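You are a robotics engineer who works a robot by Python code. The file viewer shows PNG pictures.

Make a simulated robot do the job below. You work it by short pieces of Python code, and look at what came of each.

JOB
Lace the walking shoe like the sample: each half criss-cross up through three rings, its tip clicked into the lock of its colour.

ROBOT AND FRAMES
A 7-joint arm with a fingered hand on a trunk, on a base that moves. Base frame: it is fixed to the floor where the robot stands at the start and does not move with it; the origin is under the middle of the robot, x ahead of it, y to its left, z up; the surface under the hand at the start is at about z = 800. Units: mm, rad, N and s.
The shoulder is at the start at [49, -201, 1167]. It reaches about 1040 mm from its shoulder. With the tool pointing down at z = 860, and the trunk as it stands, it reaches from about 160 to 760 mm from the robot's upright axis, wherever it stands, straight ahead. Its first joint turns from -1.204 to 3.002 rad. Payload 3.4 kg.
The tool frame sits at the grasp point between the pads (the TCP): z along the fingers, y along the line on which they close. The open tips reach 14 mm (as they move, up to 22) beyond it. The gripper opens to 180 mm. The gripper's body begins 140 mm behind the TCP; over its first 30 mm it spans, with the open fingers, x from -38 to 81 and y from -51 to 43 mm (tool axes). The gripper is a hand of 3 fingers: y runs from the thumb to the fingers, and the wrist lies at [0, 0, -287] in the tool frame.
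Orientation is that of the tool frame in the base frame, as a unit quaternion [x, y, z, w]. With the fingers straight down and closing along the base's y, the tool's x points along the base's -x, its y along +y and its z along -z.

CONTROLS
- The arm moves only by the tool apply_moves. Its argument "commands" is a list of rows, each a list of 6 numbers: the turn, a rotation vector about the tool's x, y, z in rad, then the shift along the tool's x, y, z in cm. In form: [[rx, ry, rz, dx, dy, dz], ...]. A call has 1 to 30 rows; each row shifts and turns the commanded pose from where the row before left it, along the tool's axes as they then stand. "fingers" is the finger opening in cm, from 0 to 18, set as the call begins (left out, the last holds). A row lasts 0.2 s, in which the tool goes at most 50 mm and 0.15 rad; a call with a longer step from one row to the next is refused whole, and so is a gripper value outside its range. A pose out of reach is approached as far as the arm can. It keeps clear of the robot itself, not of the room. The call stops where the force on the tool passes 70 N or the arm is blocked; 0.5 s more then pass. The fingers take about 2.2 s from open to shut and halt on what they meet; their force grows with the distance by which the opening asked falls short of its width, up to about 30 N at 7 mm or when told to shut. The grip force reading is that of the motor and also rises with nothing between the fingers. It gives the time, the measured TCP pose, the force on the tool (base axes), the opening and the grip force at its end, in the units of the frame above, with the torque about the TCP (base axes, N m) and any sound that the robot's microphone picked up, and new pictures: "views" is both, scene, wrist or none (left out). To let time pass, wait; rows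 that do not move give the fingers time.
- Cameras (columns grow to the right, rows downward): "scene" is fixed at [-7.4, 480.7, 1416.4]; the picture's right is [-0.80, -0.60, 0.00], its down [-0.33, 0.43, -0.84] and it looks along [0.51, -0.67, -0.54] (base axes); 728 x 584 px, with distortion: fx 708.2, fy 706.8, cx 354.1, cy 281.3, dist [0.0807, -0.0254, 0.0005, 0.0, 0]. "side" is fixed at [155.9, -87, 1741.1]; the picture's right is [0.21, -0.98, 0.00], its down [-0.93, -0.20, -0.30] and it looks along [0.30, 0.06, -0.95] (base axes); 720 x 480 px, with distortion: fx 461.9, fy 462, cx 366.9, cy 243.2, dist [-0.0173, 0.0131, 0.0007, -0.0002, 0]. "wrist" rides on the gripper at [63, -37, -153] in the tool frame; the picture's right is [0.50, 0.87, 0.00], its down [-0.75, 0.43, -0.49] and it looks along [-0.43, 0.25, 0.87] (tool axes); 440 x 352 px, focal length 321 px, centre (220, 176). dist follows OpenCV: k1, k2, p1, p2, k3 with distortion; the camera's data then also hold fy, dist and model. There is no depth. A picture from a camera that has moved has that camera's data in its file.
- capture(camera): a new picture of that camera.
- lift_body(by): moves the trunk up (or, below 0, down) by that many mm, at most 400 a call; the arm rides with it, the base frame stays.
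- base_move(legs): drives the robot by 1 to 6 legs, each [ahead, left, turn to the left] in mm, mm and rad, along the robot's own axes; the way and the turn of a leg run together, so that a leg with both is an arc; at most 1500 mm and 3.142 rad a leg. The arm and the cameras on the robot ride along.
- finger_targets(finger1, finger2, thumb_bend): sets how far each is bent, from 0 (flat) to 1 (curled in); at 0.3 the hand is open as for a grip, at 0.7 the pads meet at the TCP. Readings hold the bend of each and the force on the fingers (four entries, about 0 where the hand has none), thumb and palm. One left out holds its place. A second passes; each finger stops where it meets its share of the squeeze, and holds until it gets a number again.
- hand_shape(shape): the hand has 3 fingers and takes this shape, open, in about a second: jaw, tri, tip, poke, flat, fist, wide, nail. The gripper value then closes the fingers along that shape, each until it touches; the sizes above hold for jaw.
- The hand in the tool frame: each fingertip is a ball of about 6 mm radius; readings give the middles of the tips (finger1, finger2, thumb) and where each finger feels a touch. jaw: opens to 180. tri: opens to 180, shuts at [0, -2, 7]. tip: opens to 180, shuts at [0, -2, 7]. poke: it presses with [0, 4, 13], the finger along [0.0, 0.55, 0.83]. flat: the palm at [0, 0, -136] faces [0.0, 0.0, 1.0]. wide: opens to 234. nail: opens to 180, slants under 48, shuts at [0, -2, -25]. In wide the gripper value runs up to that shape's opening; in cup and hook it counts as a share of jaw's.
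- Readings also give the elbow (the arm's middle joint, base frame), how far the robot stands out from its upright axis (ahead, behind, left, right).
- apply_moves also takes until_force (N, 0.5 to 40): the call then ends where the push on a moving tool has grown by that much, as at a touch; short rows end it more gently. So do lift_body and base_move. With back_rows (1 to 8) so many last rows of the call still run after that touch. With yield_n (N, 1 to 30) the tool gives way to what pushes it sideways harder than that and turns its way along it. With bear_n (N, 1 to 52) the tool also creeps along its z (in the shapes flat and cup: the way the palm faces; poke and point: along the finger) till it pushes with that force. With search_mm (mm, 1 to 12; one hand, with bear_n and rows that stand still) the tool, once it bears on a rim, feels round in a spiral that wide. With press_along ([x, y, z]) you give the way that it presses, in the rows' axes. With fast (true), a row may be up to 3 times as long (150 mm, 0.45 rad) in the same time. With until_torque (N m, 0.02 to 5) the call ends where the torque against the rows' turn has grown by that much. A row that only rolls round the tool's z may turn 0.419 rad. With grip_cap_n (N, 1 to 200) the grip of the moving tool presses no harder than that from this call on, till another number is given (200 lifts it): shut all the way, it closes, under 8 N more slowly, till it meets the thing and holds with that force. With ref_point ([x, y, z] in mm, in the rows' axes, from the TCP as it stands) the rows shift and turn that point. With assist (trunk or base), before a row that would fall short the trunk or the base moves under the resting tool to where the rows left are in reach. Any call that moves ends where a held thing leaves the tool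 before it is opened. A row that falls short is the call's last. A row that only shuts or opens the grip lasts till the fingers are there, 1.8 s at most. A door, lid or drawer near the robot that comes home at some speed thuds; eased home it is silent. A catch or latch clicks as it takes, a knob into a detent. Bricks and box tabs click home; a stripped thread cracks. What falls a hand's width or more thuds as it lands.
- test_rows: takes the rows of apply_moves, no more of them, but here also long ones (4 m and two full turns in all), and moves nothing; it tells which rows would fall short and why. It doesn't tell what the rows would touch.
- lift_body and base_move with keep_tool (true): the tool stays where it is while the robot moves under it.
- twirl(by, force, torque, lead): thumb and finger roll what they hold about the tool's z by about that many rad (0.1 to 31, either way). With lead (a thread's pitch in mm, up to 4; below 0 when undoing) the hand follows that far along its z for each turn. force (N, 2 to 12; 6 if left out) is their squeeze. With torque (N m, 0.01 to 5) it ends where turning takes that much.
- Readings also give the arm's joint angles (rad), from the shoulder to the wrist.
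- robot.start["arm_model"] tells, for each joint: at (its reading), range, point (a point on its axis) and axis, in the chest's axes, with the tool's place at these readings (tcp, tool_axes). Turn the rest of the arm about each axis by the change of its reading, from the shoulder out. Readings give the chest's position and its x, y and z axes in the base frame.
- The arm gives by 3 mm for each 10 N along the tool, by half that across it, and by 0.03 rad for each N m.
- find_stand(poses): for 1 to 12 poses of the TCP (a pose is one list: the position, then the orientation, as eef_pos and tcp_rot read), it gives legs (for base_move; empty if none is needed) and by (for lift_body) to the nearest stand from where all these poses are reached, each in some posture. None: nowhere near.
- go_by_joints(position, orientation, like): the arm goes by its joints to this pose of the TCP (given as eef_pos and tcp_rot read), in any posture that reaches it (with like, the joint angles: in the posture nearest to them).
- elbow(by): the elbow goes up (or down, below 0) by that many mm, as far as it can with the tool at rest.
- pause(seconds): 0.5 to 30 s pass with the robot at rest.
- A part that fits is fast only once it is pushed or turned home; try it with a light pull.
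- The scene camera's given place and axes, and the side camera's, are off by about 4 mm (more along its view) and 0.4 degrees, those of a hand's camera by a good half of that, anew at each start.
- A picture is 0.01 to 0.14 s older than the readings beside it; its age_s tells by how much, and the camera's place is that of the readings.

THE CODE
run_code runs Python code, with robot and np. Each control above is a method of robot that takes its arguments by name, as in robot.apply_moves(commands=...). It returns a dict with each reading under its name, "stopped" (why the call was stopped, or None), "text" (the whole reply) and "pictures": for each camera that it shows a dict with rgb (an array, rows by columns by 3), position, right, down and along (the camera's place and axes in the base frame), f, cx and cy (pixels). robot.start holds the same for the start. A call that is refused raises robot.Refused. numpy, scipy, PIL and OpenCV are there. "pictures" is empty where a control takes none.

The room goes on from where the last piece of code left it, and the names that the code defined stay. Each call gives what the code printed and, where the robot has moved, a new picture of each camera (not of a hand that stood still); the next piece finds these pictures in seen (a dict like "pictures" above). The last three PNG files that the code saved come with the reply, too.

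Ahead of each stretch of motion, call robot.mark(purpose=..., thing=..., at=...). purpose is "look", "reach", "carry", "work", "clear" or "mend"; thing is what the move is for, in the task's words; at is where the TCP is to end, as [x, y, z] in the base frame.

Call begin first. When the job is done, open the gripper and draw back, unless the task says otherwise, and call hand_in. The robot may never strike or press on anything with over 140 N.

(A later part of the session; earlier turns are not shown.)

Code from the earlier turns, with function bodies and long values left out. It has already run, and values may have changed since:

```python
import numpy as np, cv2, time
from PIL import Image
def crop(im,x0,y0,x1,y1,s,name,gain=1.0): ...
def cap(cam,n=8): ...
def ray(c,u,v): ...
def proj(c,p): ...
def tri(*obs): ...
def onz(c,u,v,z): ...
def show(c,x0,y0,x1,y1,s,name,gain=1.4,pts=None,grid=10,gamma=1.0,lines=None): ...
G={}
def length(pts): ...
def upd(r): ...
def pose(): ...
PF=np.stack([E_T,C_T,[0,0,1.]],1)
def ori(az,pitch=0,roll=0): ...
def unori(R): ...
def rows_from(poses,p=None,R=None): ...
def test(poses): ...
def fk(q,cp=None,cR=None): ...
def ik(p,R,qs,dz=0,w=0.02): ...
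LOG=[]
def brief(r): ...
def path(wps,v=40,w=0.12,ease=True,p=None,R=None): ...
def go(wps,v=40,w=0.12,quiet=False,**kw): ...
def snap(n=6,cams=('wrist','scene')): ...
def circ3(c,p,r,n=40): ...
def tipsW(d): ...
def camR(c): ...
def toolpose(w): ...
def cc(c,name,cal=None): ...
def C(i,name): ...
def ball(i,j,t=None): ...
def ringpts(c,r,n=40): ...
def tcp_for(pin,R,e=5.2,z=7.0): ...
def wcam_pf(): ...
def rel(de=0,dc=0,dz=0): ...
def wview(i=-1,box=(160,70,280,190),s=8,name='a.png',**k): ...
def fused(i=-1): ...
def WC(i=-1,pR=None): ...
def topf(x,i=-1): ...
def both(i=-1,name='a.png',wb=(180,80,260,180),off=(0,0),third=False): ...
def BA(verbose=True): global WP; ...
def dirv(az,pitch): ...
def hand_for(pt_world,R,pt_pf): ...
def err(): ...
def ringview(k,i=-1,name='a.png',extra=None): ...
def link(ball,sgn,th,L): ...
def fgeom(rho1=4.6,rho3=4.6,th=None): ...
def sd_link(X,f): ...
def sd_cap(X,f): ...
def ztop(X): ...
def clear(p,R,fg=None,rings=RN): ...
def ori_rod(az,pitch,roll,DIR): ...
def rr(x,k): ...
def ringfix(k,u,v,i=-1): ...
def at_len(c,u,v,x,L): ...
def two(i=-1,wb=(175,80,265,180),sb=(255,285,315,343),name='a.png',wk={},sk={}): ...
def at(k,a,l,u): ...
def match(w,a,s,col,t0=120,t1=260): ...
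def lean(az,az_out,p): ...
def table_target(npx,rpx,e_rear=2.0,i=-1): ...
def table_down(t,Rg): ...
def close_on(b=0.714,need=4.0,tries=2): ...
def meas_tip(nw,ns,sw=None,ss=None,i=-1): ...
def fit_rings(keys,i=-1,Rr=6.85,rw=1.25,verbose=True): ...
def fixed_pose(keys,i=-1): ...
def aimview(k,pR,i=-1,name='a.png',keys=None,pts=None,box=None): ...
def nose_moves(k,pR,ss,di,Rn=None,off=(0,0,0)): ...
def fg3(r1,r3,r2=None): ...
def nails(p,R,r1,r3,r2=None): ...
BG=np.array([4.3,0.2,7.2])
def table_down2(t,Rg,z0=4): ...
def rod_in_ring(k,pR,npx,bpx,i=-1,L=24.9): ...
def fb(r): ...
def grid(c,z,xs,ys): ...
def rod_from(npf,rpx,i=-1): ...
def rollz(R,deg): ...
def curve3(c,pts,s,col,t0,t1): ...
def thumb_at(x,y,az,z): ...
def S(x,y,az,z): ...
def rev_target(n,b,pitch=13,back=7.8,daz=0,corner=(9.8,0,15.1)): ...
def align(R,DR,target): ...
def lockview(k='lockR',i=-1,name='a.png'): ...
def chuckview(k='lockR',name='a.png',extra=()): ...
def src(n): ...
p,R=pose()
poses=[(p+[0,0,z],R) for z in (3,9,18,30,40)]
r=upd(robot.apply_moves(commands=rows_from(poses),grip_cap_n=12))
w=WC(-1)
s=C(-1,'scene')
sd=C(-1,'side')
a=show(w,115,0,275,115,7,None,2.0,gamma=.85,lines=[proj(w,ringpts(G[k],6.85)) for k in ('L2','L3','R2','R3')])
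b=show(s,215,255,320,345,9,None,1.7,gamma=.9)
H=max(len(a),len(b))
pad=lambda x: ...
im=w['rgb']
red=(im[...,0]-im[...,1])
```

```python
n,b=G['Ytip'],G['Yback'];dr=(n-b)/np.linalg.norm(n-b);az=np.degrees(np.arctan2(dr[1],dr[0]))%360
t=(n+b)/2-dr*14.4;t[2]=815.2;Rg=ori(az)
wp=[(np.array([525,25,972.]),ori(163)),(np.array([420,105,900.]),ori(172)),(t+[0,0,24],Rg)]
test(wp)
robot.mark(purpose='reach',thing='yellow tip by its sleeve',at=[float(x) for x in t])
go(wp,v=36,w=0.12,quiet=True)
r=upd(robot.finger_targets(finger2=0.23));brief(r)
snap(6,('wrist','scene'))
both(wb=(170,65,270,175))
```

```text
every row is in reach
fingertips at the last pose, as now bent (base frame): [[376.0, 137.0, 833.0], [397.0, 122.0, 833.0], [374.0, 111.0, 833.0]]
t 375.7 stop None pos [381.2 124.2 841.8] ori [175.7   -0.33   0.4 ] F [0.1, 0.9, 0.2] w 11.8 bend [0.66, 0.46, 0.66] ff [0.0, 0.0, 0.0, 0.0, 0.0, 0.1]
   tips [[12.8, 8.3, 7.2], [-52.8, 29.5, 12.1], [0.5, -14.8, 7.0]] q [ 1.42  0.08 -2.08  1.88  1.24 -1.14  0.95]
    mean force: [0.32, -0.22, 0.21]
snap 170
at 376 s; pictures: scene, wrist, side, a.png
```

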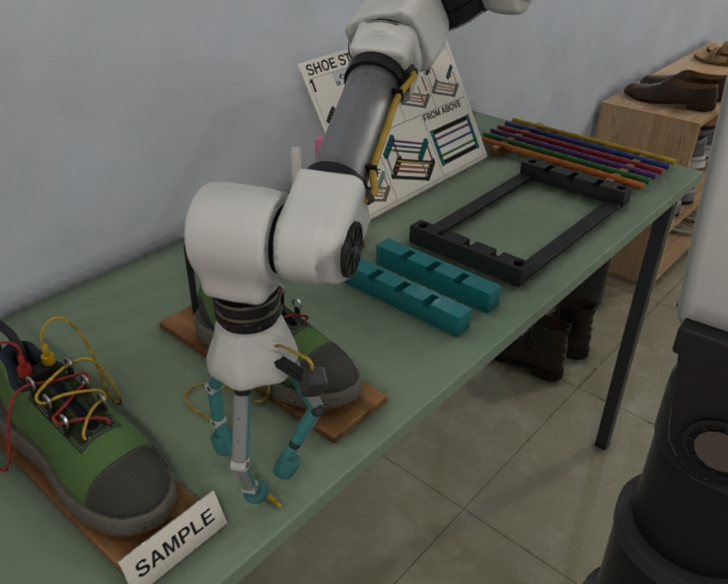

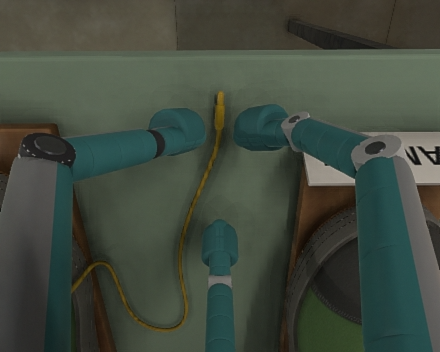

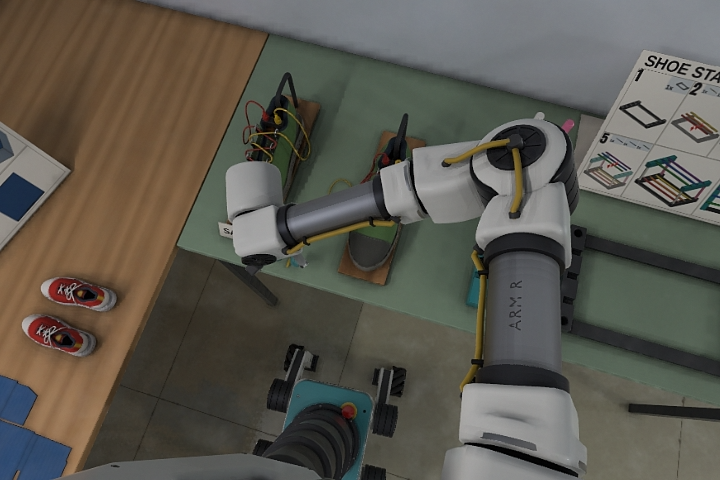

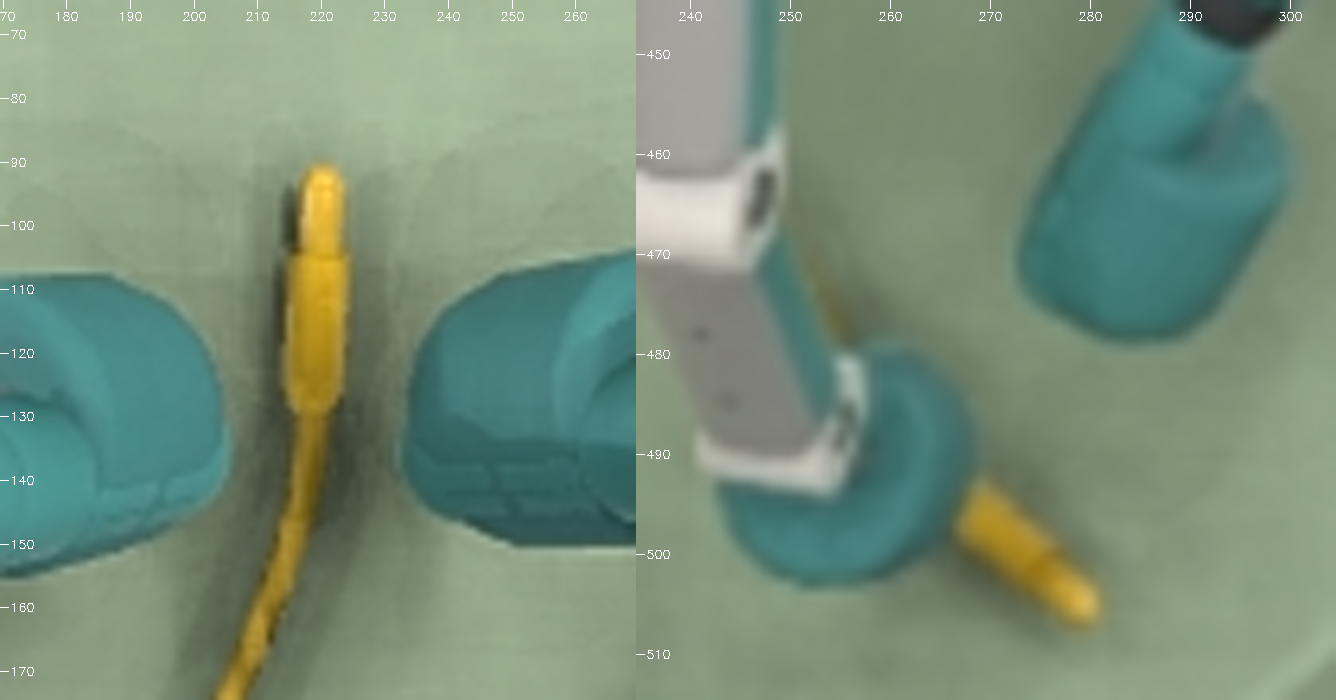

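```python
t,Rg=table_target((220.3,90.6),(218.5,129.5))
r=table_down2(t,Rg,z0=5)
snap(6,('wrist',));print(fused()[0])
wview(box=(180,85,260,185),s=9,pts=np.array([[219.2,97.5],[219.2,141.5]]));
```

```text
tip length 24.8 az 172.9 tcp [385.01 123.12 815.2 ]
t 378.5 stop stopped in row 11: the force on the tool changed by as much as was asked; the commanded pose now lies on the row's line, as far along as the tool got pos [385.1 122.9 814.9] ori [173.17  -0.09  -0.14] F [0.2, -0.7, 0.4] w 11.7 bend [0.66, 0.23, 0.66] ff [1.3, 0.1, 0.0, 0.1, 0.1, 0.0]
   tips [[15.3, 7.1, 7.2], [-93.3, 52.8, 3.1], [0.5, -14.8, 7.0]] q [ 1.36  0.08 -2.1   1.84  1.19 -1.12  0.98]
    touch: [[13.4, 8.9, 15.4], -, -] | joints allow a turn about the tool's z of: [2.967, -4.014] | stopped in row 11: the force on the tool changed by as much as was asked; the commanded pose now lies on the row's line, as far along as the tool got
t 379.2 stop None pos [385.1 122.7 814.8] ori [173.17  -0.09  -0.14] F [-0.6, -0.8, 0.1] w 11.2 bend [0.66, 0.23, 0.66] ff [0.1, 0.0, 0.0, 0.0, 0.0, 0.0]
   tips [[12.5, 8.9, 6.9], [-93.3, 52.8, 3.1], [0.5, -14.8, 7.0]] q [ 1.36  0.08 -2.1   1.84  1.19 -1.12  0.98]
    joints allow a turn about the tool's z of: [2.967, -4.189]
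snap 171
[384.94 122.61 815.14]
at 379 s; pictures: scene, wrist, side, a.png
```

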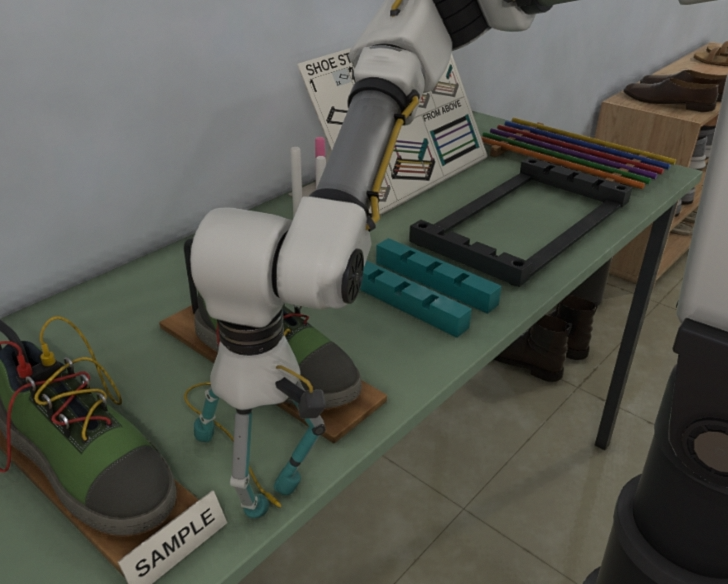

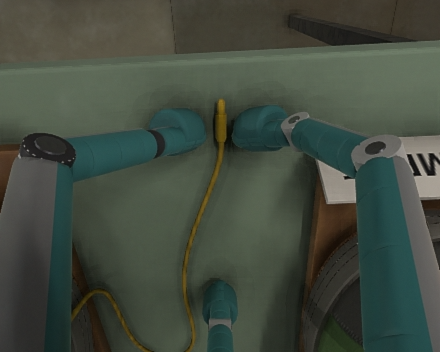

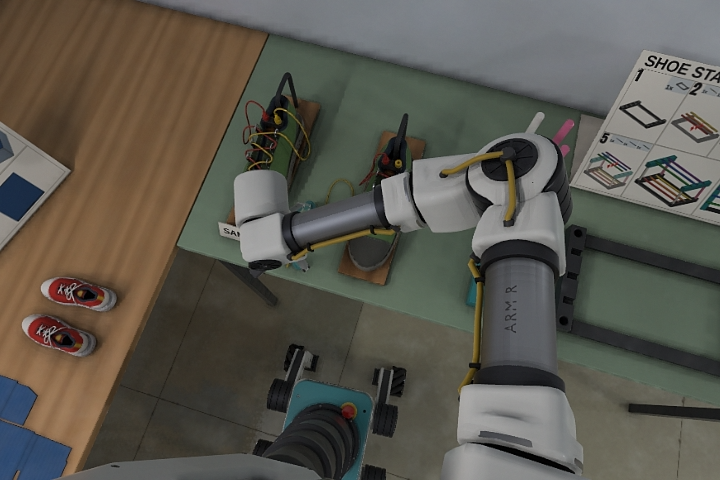

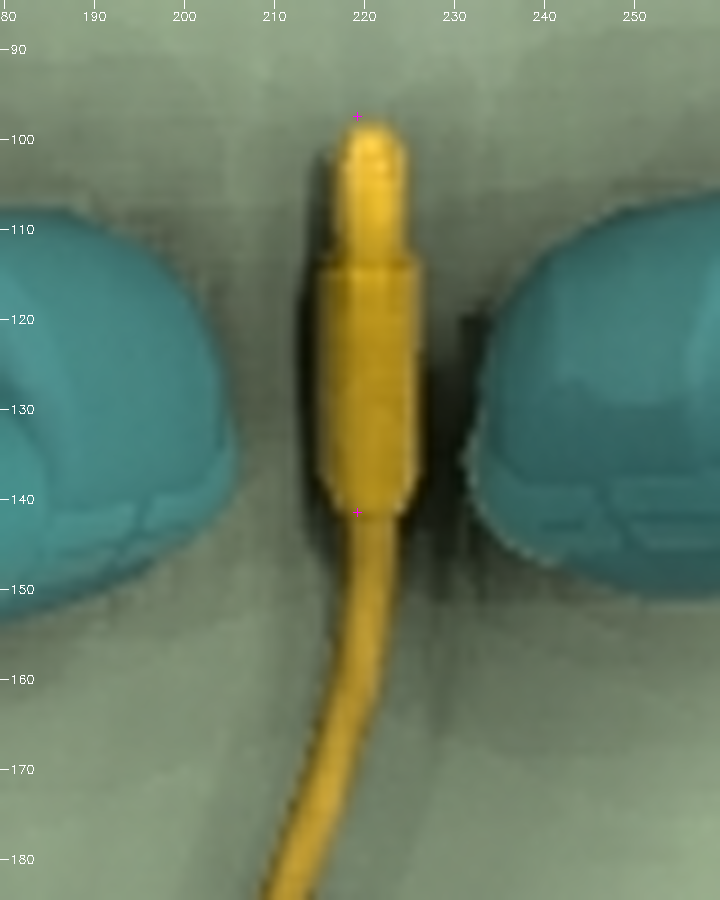

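```python
r=upd(robot.finger_targets(finger1=0.715,thumb_bend=0.715));brief(r);print(np.array(r['fingertips'])@PF)
snap(4,('wrist',))
ims=[show(C(i,'wrist'),190,85,250,175,8,None,2.2,gamma=.85,grid=5) for i in (90,115,-1)]
Image.fromarray(np.hstack(ims)).save('a.png')
for i in (49,82,90,115): print(i,np.round(LOG[i]['tips']@PF,1).tolist())
```

```text
t 380.8 stop None pos [385.1 123.  815.3] ori [173.17  -0.09  -0.14] F [-0.2, 0.9, 1.1] w 0.0 bend [0.7, 0.23, 0.71] ff [6.0, 0.0, 0.0, 0.0, 5.6, 0.0]
   tips [[4.5, 4.1, 6.7], [-93.3, 52.8, 3.1], [-0.7, -3.0, 5.9]] q [ 1.36  0.08 -2.1   1.84  1.19 -1.12  0.98]
    mean force: [-0.38, -0.08, 0.85] | touch: [[3.9, -0.2, 10.6], -, [2.2, -3.1, 11.0]]
[[   1.85    5.8     6.7 ]
 [-107.2    -0.92    3.1 ]
 [   0.89   -2.95    5.9 ]]
snap 172
49 [[3.8, 4.5, 7.6], [-114.6, 0.0, 0.1], [2.7, -3.9, 6.7]]
82 [[1.8, 3.2, 6.1], [-107.8, -0.8, 3.0], [3.9, -6.8, 9.1]]
90 [[2.4, 5.6, 6.8], [-107.8, -0.8, 3.0], [2.0, -3.0, 5.8]]
115 [[1.1, 5.8, 7.7], [-100.9, -0.7, 4.7], [1.6, -3.4, 6.4]]
at 381 s; pictures: scene, wrist, side, a.png
```

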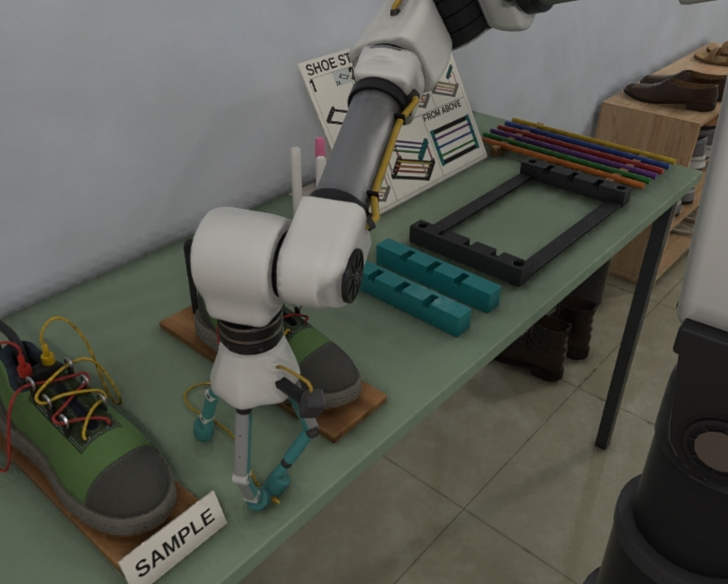

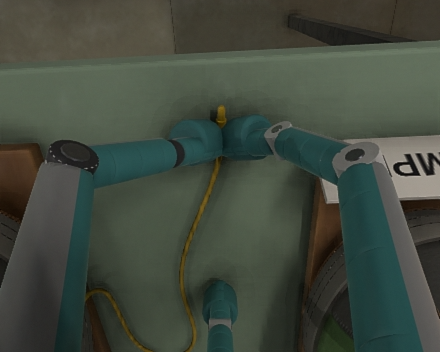

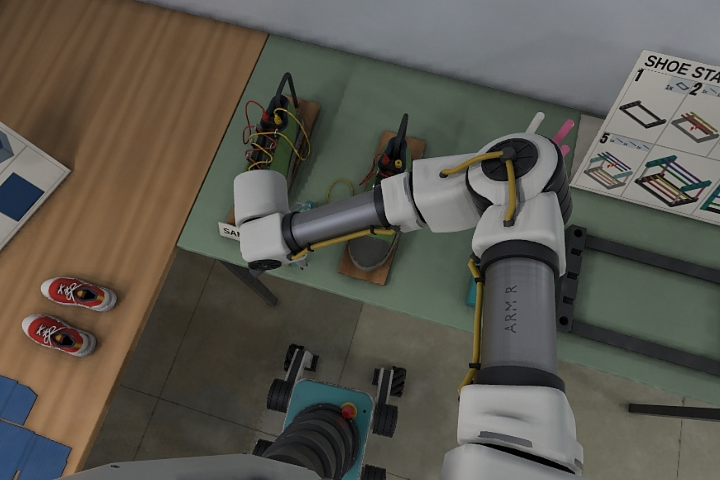

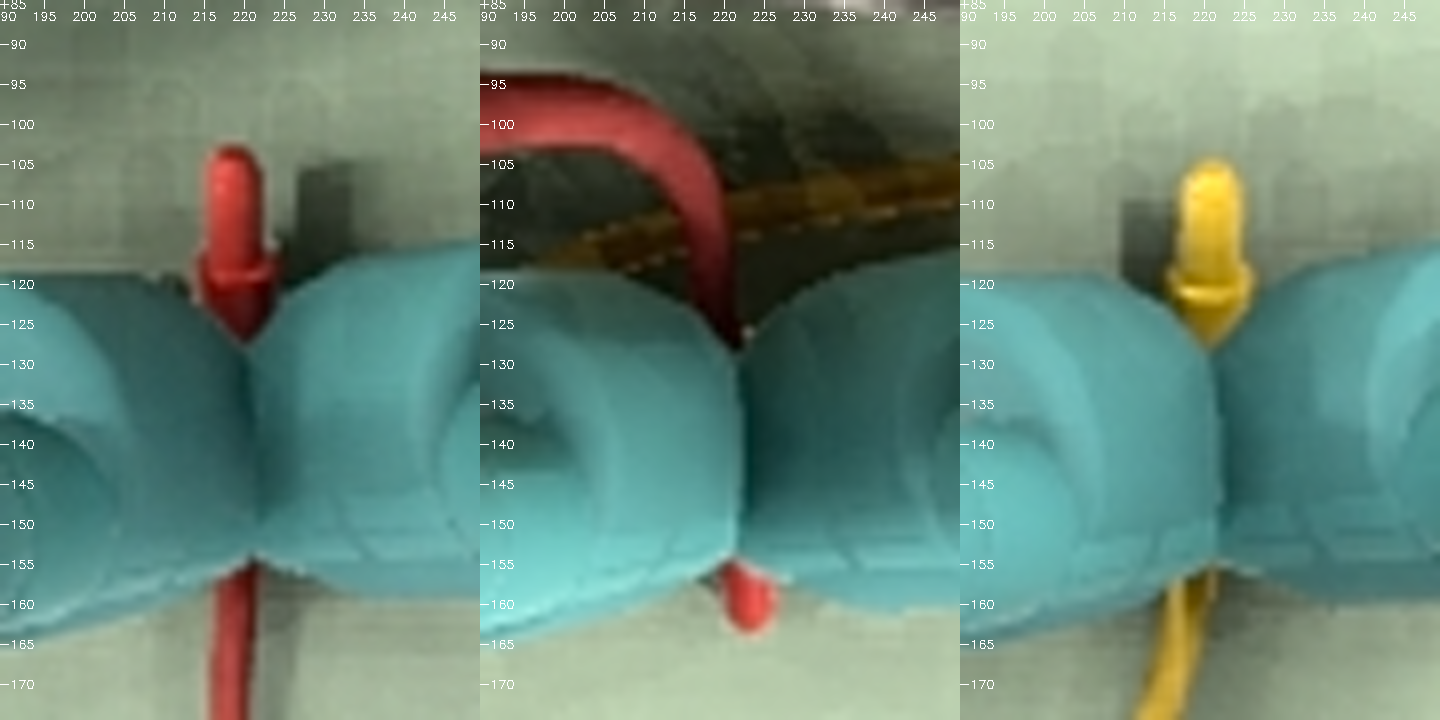

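```python
p,R=pose()
wp=[(p+[0,0,25],R),(np.array([415,100,905.]),ori(182)),(np.array([470,45,957.]),ori(197))]
poses=[(p+[0,0,3],R)]+path(wp,28,0.1,p=p+[0,0,3],R=R)
robot.mark(purpose='carry',thing='yellow tip to the first right ring',at=[490.,-28.,915.])
r=upd(robot.apply_moves(commands=rows_from(poses)));brief(r);print(np.array(r['fingertips'])@PF)
snap(8,('wrist','scene'))
both()
```

```text
t 383.0 stop None pos [468.1  44.8 956.2] ori [196.67   0.09  -0.21] F [1.1, 0.6, 0.2] w 0.0 bend [0.7, 0.23, 0.71] ff [6.8, 0.0, 0.1, 0.0, 6.0, 0.0]
   tips [[4.5, 4.1, 6.7], [-93.3, 52.8, 3.1], [-0.7, -3.0, 5.9]] q [ 1.64  0.31 -1.97  1.97  1.48 -1.2   0.33]
    touch: [[4.6, -0.3, 12.6], -, [2.8, -3.7, 11.1]] | joints allow a turn about the tool's z of: [2.618, -3.316]
[[   1.85    5.8     6.7 ]
 [-107.2    -0.92    3.1 ]
 [   0.89   -2.95    5.9 ]]
snap 173
at 383 s; pictures: scene, wrist, side, a.png
```

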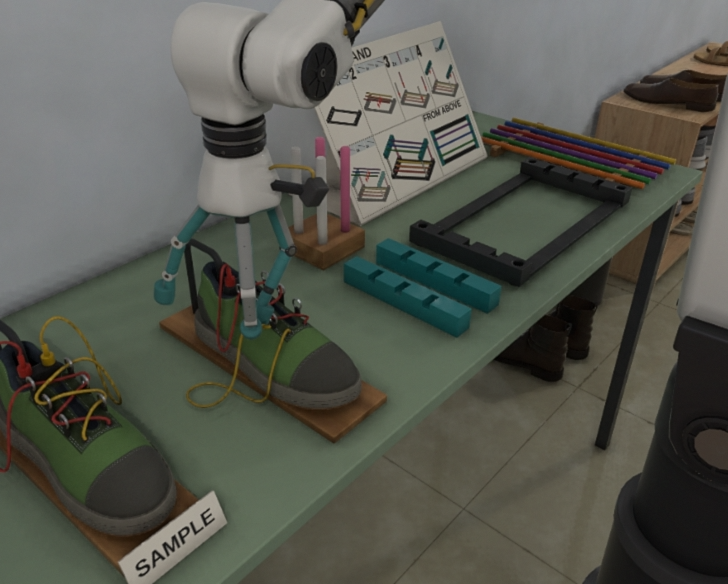

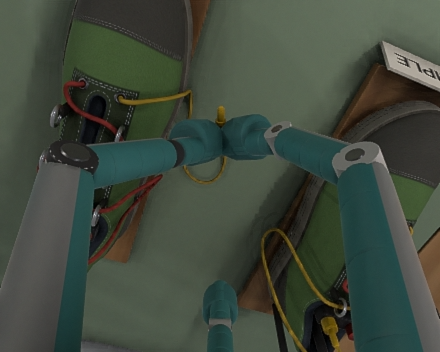

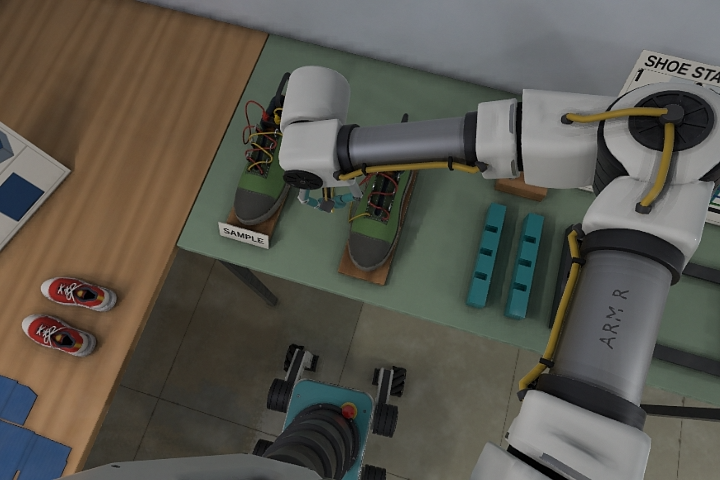

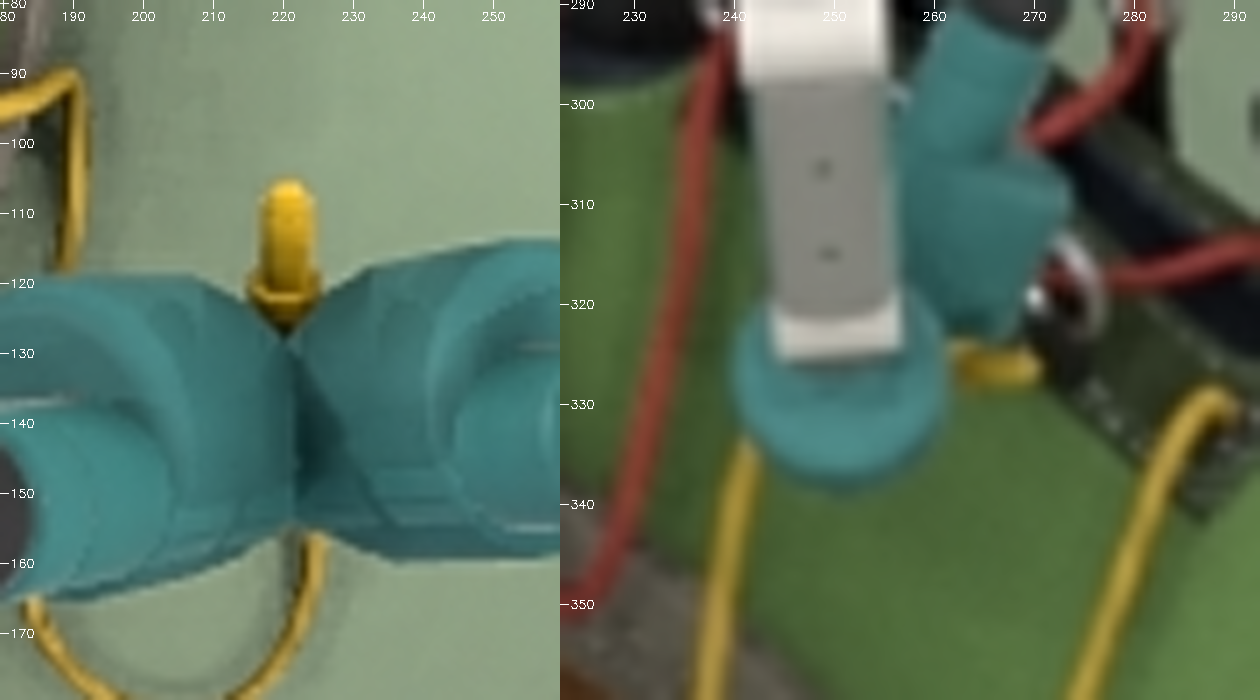

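```python
NOSE=meas_tip((220.6,105.4),(270.8,326.3),(220.3,120.3),(263.7,326.2))
REAR=np.array([2.5,0.6,13.8]);DIR=(NOSE-REAR)/np.linalg.norm(NOSE-REAR);print(DIR,np.degrees(np.arcsin(-DIR[2])),np.linalg.norm(NOSE-REAR))
for azr in (272,278,284):
  for pitr in (-6,0):
    for ro in (8,14):
        Ri=ori_rod(azr,pitr,ro,DIR);di=dirv(azr,pitr);out=[]
        for s_ in (-7,11,13):
            p_,R_=hand_for(G['R1']+s_*di,Ri,NOSE);c_=clear(p_,R_,fg=fg3(6,3.4,107),rings=['R1','R2','L1','L2']);out.append([v[0] for v in c_.values()])
        print(azr,pitr,ro,np.round(unori(Ri)),out,[np.round(x).tolist() for x in nails(p_,R_,6,3.4)])
```

```text
nose [24.91  0.78  6.32] [0.4, 0.4]
step [16.02  0.64  8.64] [0.4, 0.4] 9.182501188108485 [ 0.97  0.01 -0.25]
[ 0.95  0.01 -0.32] 18.45094874101323 23.6203406523453
272 -6 8 [275.  12.   8.] [[16.0, 13.0, 4.8, 15.8, 6.2], [1.3, 4.9, 22.4, 29.0, 7.5], [-0.4, 4.7, 24.4, 30.5, 8.0]] [[8.0, 9.0], [6.0, 7.0]]
272 -6 14 [277.  12.  14.] [[15.9, 15.4, 4.8, 17.1, 6.4], [1.2, 7.6, 22.5, 29.5, 7.9], [-0.5, 7.3, 24.4, 31.0, 8.4]] [[8.0, 8.0], [7.0, 7.0]]
272 0 8 [275.  18.   8.] [[15.7, 11.7, 5.2, 17.0, 8.9], [0.9, 4.5, 23.1, 29.5, 8.7], [-0.8, 4.5, 25.1, 31.0, 9.1]] [[9.0, 10.0], [8.0, 8.0]]
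272 0 14 [277.  18.  15.] [[15.7, 14.2, 5.3, 18.2, 9.0], [0.8, 7.2, 23.2, 30.0, 9.2], [-0.8, 7.1, 25.2, 31.5, 9.5]] [[9.0, 10.0], [9.0, 8.0]]
278 -6 8 [281.  12.   8.] [[15.5, 15.0, 4.9, 16.9, 6.9], [0.8, 5.3, 22.3, 29.3, 7.7], [-0.8, 4.9, 24.3, 30.8, 8.2]] [[9.0, 10.0], [7.0, 8.0]]
278 -6 14 [283.  12.  14.] [[15.5, 17.2, 5.0, 18.6, 7.1], [0.7, 8.0, 22.5, 30.1, 8.2], [-0.9, 7.5, 24.4, 31.5, 8.7]] [[8.0, 9.0], [8.0, 8.0]]
278 0 8 [281.  18.   8.] [[15.3, 13.4, 5.5, 18.3, 9.7], [0.5, 4.5, 23.0, 30.0, 9.0], [-1.2, 4.2, 25.0, 31.4, 9.3]] [[9.0, 11.0], [8.0, 8.0]]
278 0 14 [283.  18.  15.] [[15.2, 15.7, 5.7, 19.9, 9.8], [0.4, 7.3, 23.2, 30.7, 9.4], [-1.2, 6.9, 25.2, 32.0, 9.7]] [[9.0, 10.0], [9.0, 8.0]]
284 -6 8 [287.  12.   8.] [[15.1, 17.0, 5.4, 17.9, 7.8], [0.4, 6.0, 22.4, 29.4, 8.1], [-1.3, 5.3, 24.3, 30.9, 8.5]] [[9.0, 10.0], [7.0, 8.0]]
284 -6 14 [289.  12.  14.] [[15.0, 18.9, 5.7, 20.0, 7.8], [0.2, 8.6, 22.6, 30.4, 8.5], [-1.4, 7.9, 24.5, 31.8, 9.0]] [[9.0, 9.0], [8.0, 8.0]]
284 0 8 [287.  18.   8.] [[14.9, 15.2, 6.3, 19.4, 10.6], [0.1, 4.8, 23.1, 30.3, 9.3], [-1.5, 4.2, 25.0, 31.7, 9.5]] [[10.0, 12.0], [9.0, 9.0]]
284 0 14 [289.  18.  15.] [[14.8, 17.2, 6.7, 21.4, 10.5], [0.0, 7.5, 23.3, 31.2, 9.8], [-1.6, 6.9, 25.2, 32.5, 10.0]] [[9.0, 11.0], [10.0, 9.0]]
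at 383 s; pictures: none, as the robot has not moved
```

```python
k='R1';di=dirv(278,-3);Ri=ori_rod(278,-3,12,DIR);print(unori(Ri))
E0=err();p,R=pose()
wp=[(np.array([472,22,958.]),ori(245,7,6)),hand_for(at(k,-12,30,32)-E0,ori_rod(279,-4,11,DIR),NOSE),hand_for(at(k,-11,14,15)-E0,Ri,NOSE),hand_for(at(k,-8,10,3.5)-E0,Ri,NOSE)]
poses=path(wp,16,0.13)+[hand_for(at(k,-4.5,8,0.8)-E0,Ri,NOSE),hand_for(G[k]-6*di-E0,Ri,NOSE)]
for p_,R_ in poses[-7:]: print(np.round(p_),[v[0] for v in clear(p_,R_,fg=fg3(6,3.4,107),rings=['R1','R2','L1','L2']).values()])
print(len(poses));test(poses)
r=upd(robot.apply_moves(commands=rows_from(poses)));brief(r)
snap(6,('wrist','scene'))
pR=fixed_pose(['R1','R2','R3'])
aimview(k,pR,keys=['R1','R2','R3'],box=(125,55,300,190))
s=C(-1,'scene');show(s,215,270,335,400,8,'b.png',1.8,gamma=0.9,pts=proj(s,pR[0]+pR[1]@PF@NOSE));
```

```text
[282.33  14.95  12.39]
[477.   0. 952.] [60.6, 61.5, 32.5, 42.2, 51.8]
[478.  -5. 950.] [54.7, 57.5, 28.9, 38.9, 47.8]
[478. -15. 941.] [42.1, 45.2, 18.4, 31.8, 36.4]
[479. -24. 929.] [28.3, 30.4, 8.5, 25.9, 22.5]
[481. -27. 922.] [22.1, 23.0, 4.7, 22.7, 14.6]
[485. -29. 919.] [18.8, 18.5, 4.4, 20.5, 10.7]
[488. -32. 918.] [14.9, 15.1, 6.0, 19.4, 8.4]
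17
every row is in reach
fingertips at the last pose, as now bent (base frame): [[487.0, -33.0, 911.0], [468.0, 69.0, 944.0], [493.0, -32.0, 913.0]]
t 387.0 stop None pos [489.3 -34.1 918.9] ori [282.95  14.61  12.44] F [0.0, 0.1, 0.8] w 0.0 bend [0.7, 0.23, 0.71] ff [7.2, 0.1, 0.0, 0.0, 6.2, 0.0]
   tips [[4.5, 4.1, 6.7], [-93.3, 52.8, 3.1], [-0.7, -3.0, 5.9]] q [ 1.63  0.67 -2.2   2.15  1.04 -0.77 -1.13]
    touch: [[4.6, 0.3, 12.2], -, [2.3, -3.2, 12.0]] | joints allow a turn about the tool's z of: [5.411, -2.094]
snap 174
rings seen shifted by (cam) [-1.   -0.07 -0.61] world [ 0.96 -0.32  0.58] score 157.6
nose rel ring [ 0.06  4.48 -0.03]
at 387 s; pictures: scene, wrist, side, a.png, b.png
```

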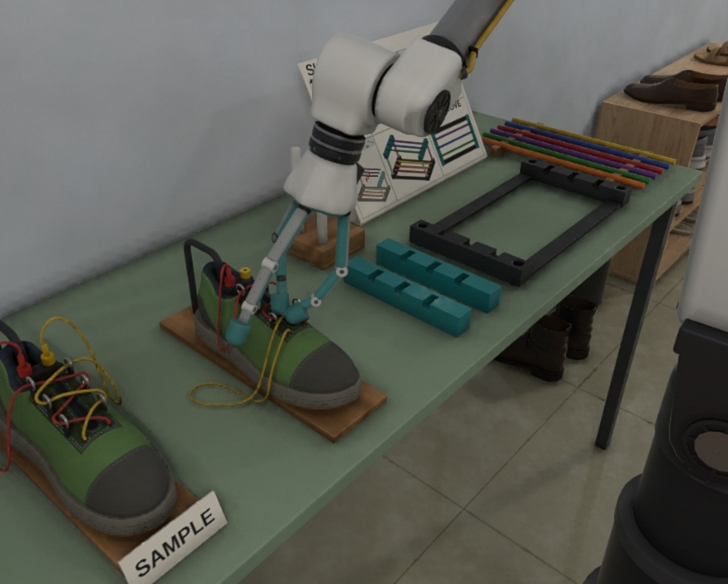

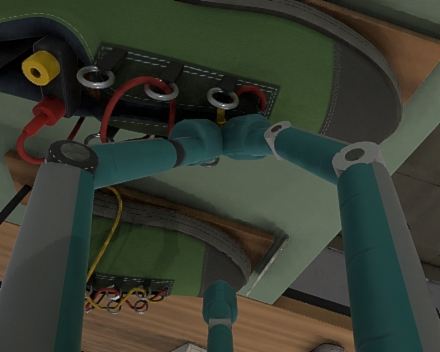

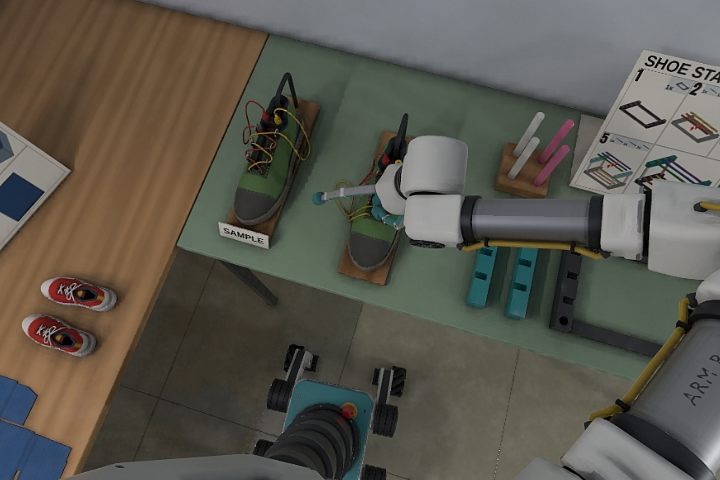

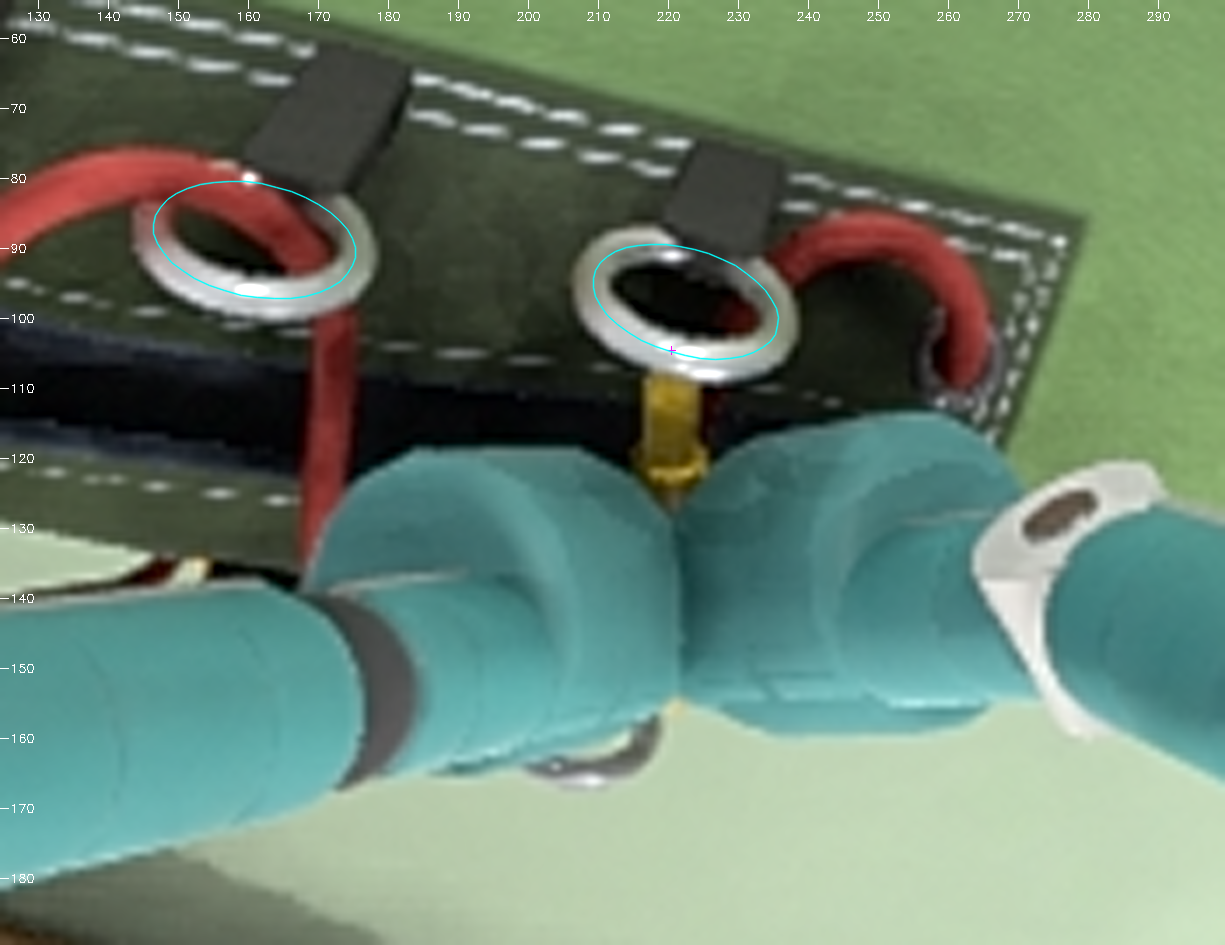

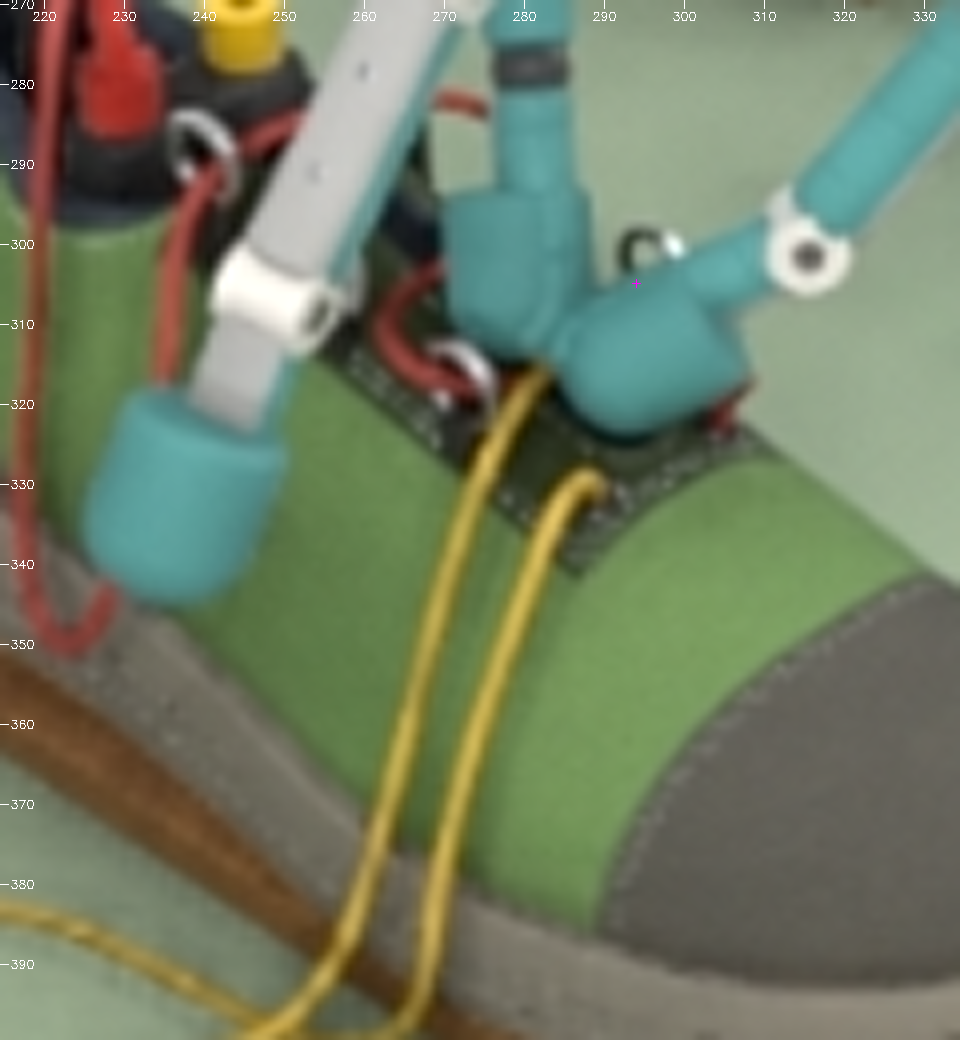

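```python
P=nose_moves(k,pR,[-2.5],di,off=(0,0,-0.5))+nose_moves(k,pR,[0.5,3.5,6.5,9.2],di,off=(0,0,-1.0))+nose_moves(k,pR,[11.2],di,off=(0,0,-1.5))
robot.mark(purpose='work',thing='yellow tip through the first right ring',at=[float(x) for x in P[-1][0]])
r=upd(robot.apply_moves(commands=rows_from(P),until_force=2.5));brief(r)
snap(6,('wrist','scene'))
pR=fixed_pose(['R1','R2','R3'])
aimview(k,pR,keys=['R1','R2','R3'],box=(140,75,300,190))
s=C(-1,'scene');show(s,265,275,330,345,14,'b.png',1.8,gamma=0.9,pts=proj(s,pR[0]+pR[1]@PF@NOSE));
```

```text
t 388.6 stop None pos [489.9 -49.4 917.7] ori [282.95  14.61  12.44] F [0.5, 0.4, 0.0] w 0.0 bend [0.7, 0.23, 0.71] ff [7.1, 0.1, 0.0, 0.1, 6.2, 0.1]
   tips [[4.5, 4.1, 6.7], [-93.3, 52.8, 3.1], [-0.7, -3.0, 5.9]] q [ 1.64  0.71 -2.21  2.15  1.04 -0.76 -1.17]
    touch: [[3.7, -0.2, 11.1], -, [3.1, -2.8, 11.8]] | joints allow a turn about the tool's z of: [4.538, -2.094]
snap 175
rings seen shifted by (cam) [-0.05 -0.47 -0.47] world [ 0.16 -0.65  0.02] score 109.2
nose rel ring [  1.73 -10.55  -0.97]
at 389 s; pictures: scene, wrist, side, a.png, b.png
```

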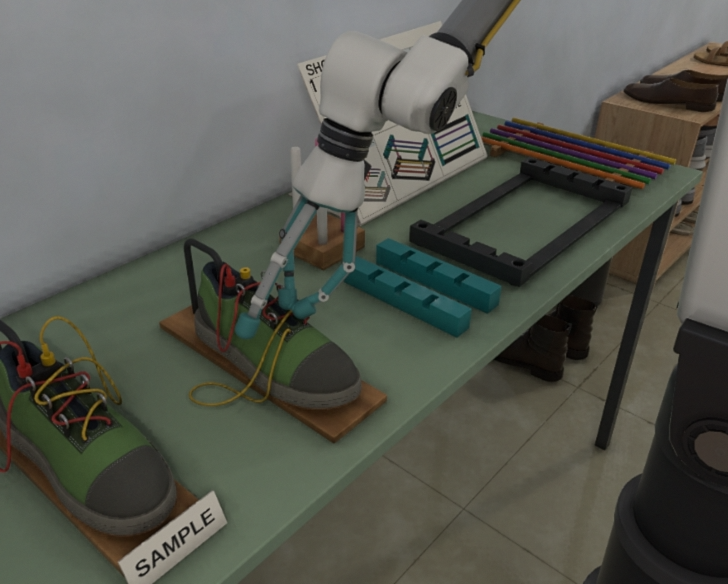

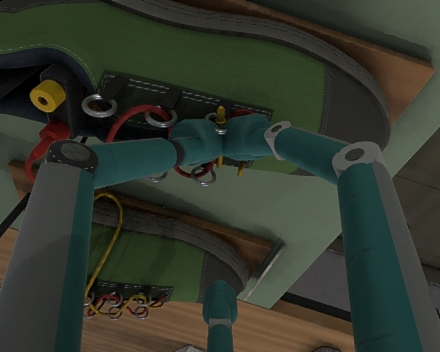

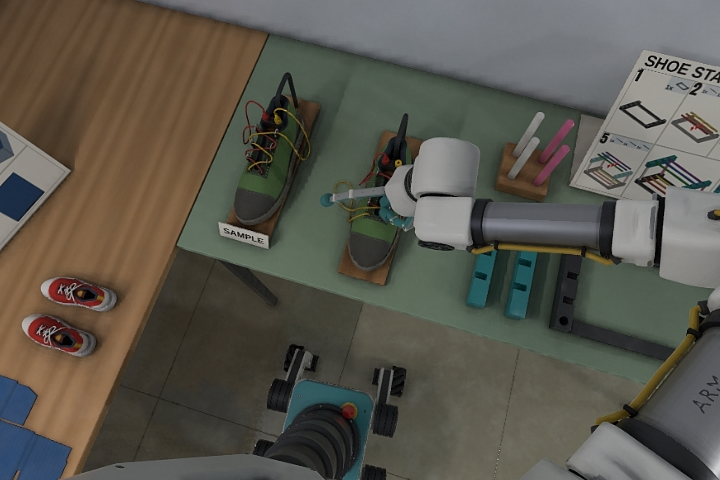

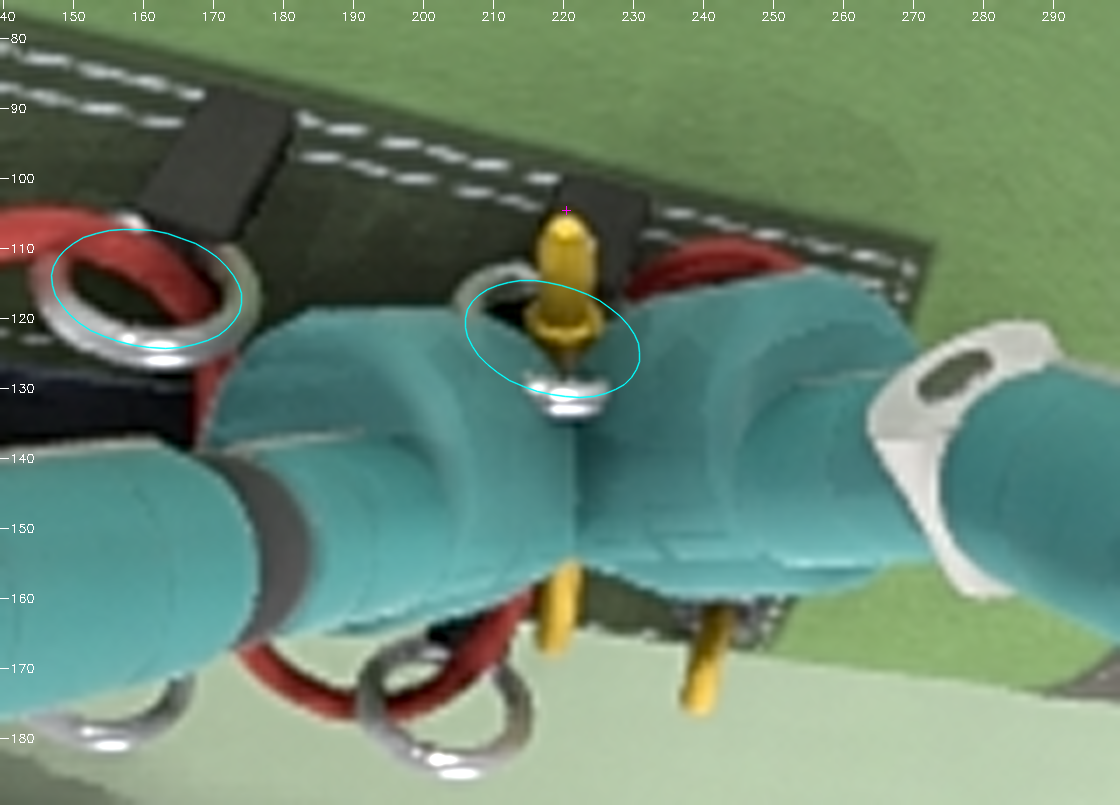

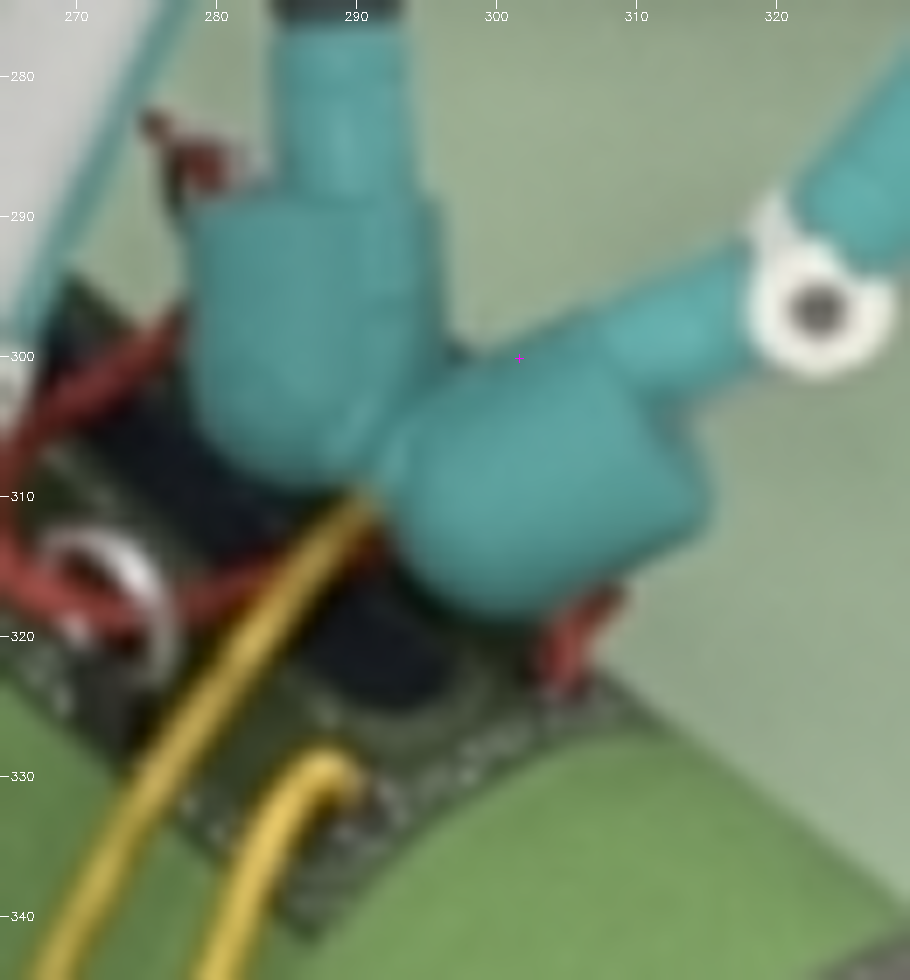

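```python
r=upd(robot.finger_targets(finger1=0.692,thumb_bend=0.692));brief(r);print(np.array(r['fingertips'])@PF)
snap(6,('wrist','scene'))
pR=fixed_pose(['R2','R3','L1','L2'])
aimview(k,pR,keys=['R1','R2','R3','L1','L2'],box=(150,85,280,195))
s=C(-1,'scene');show(s,265,275,330,345,14,'b.png',1.8,gamma=0.9)
print('balls',rr(pR[0]+pR[1]@PF@BG,k))
```

```text
t 389.8 stop None pos [490.  -49.4 917.6] ori [282.95  14.61  12.44] F [0.0, 0.8, 0.4] w 0.9 bend [0.69, 0.23, 0.69] ff [0.0, 0.1, 0.0, 0.1, 0.0, 0.0]
   tips [[8.6, 4.6, 6.9], [-93.3, 52.8, 3.1], [0.2, -8.9, 8.1]] q [ 1.64  0.71 -2.21  2.15  1.04 -0.76 -1.17]
    mean force: [-0.06, 0.02, 0.09]
[[   5.15    8.28    6.9 ]
 [-107.2    -0.92    3.1 ]
 [   4.62   -7.61    8.1 ]]
snap 176
rings seen shifted by (cam) [-0.18 -0.37 -0.49] world [ 0.25 -0.58  0.13] score 117.2
nose rel ring [  1.72 -10.59  -1.14]
balls [-3.42  8.89  3.35]
at 390 s; pictures: scene, wrist, side, a.png, b.png
```

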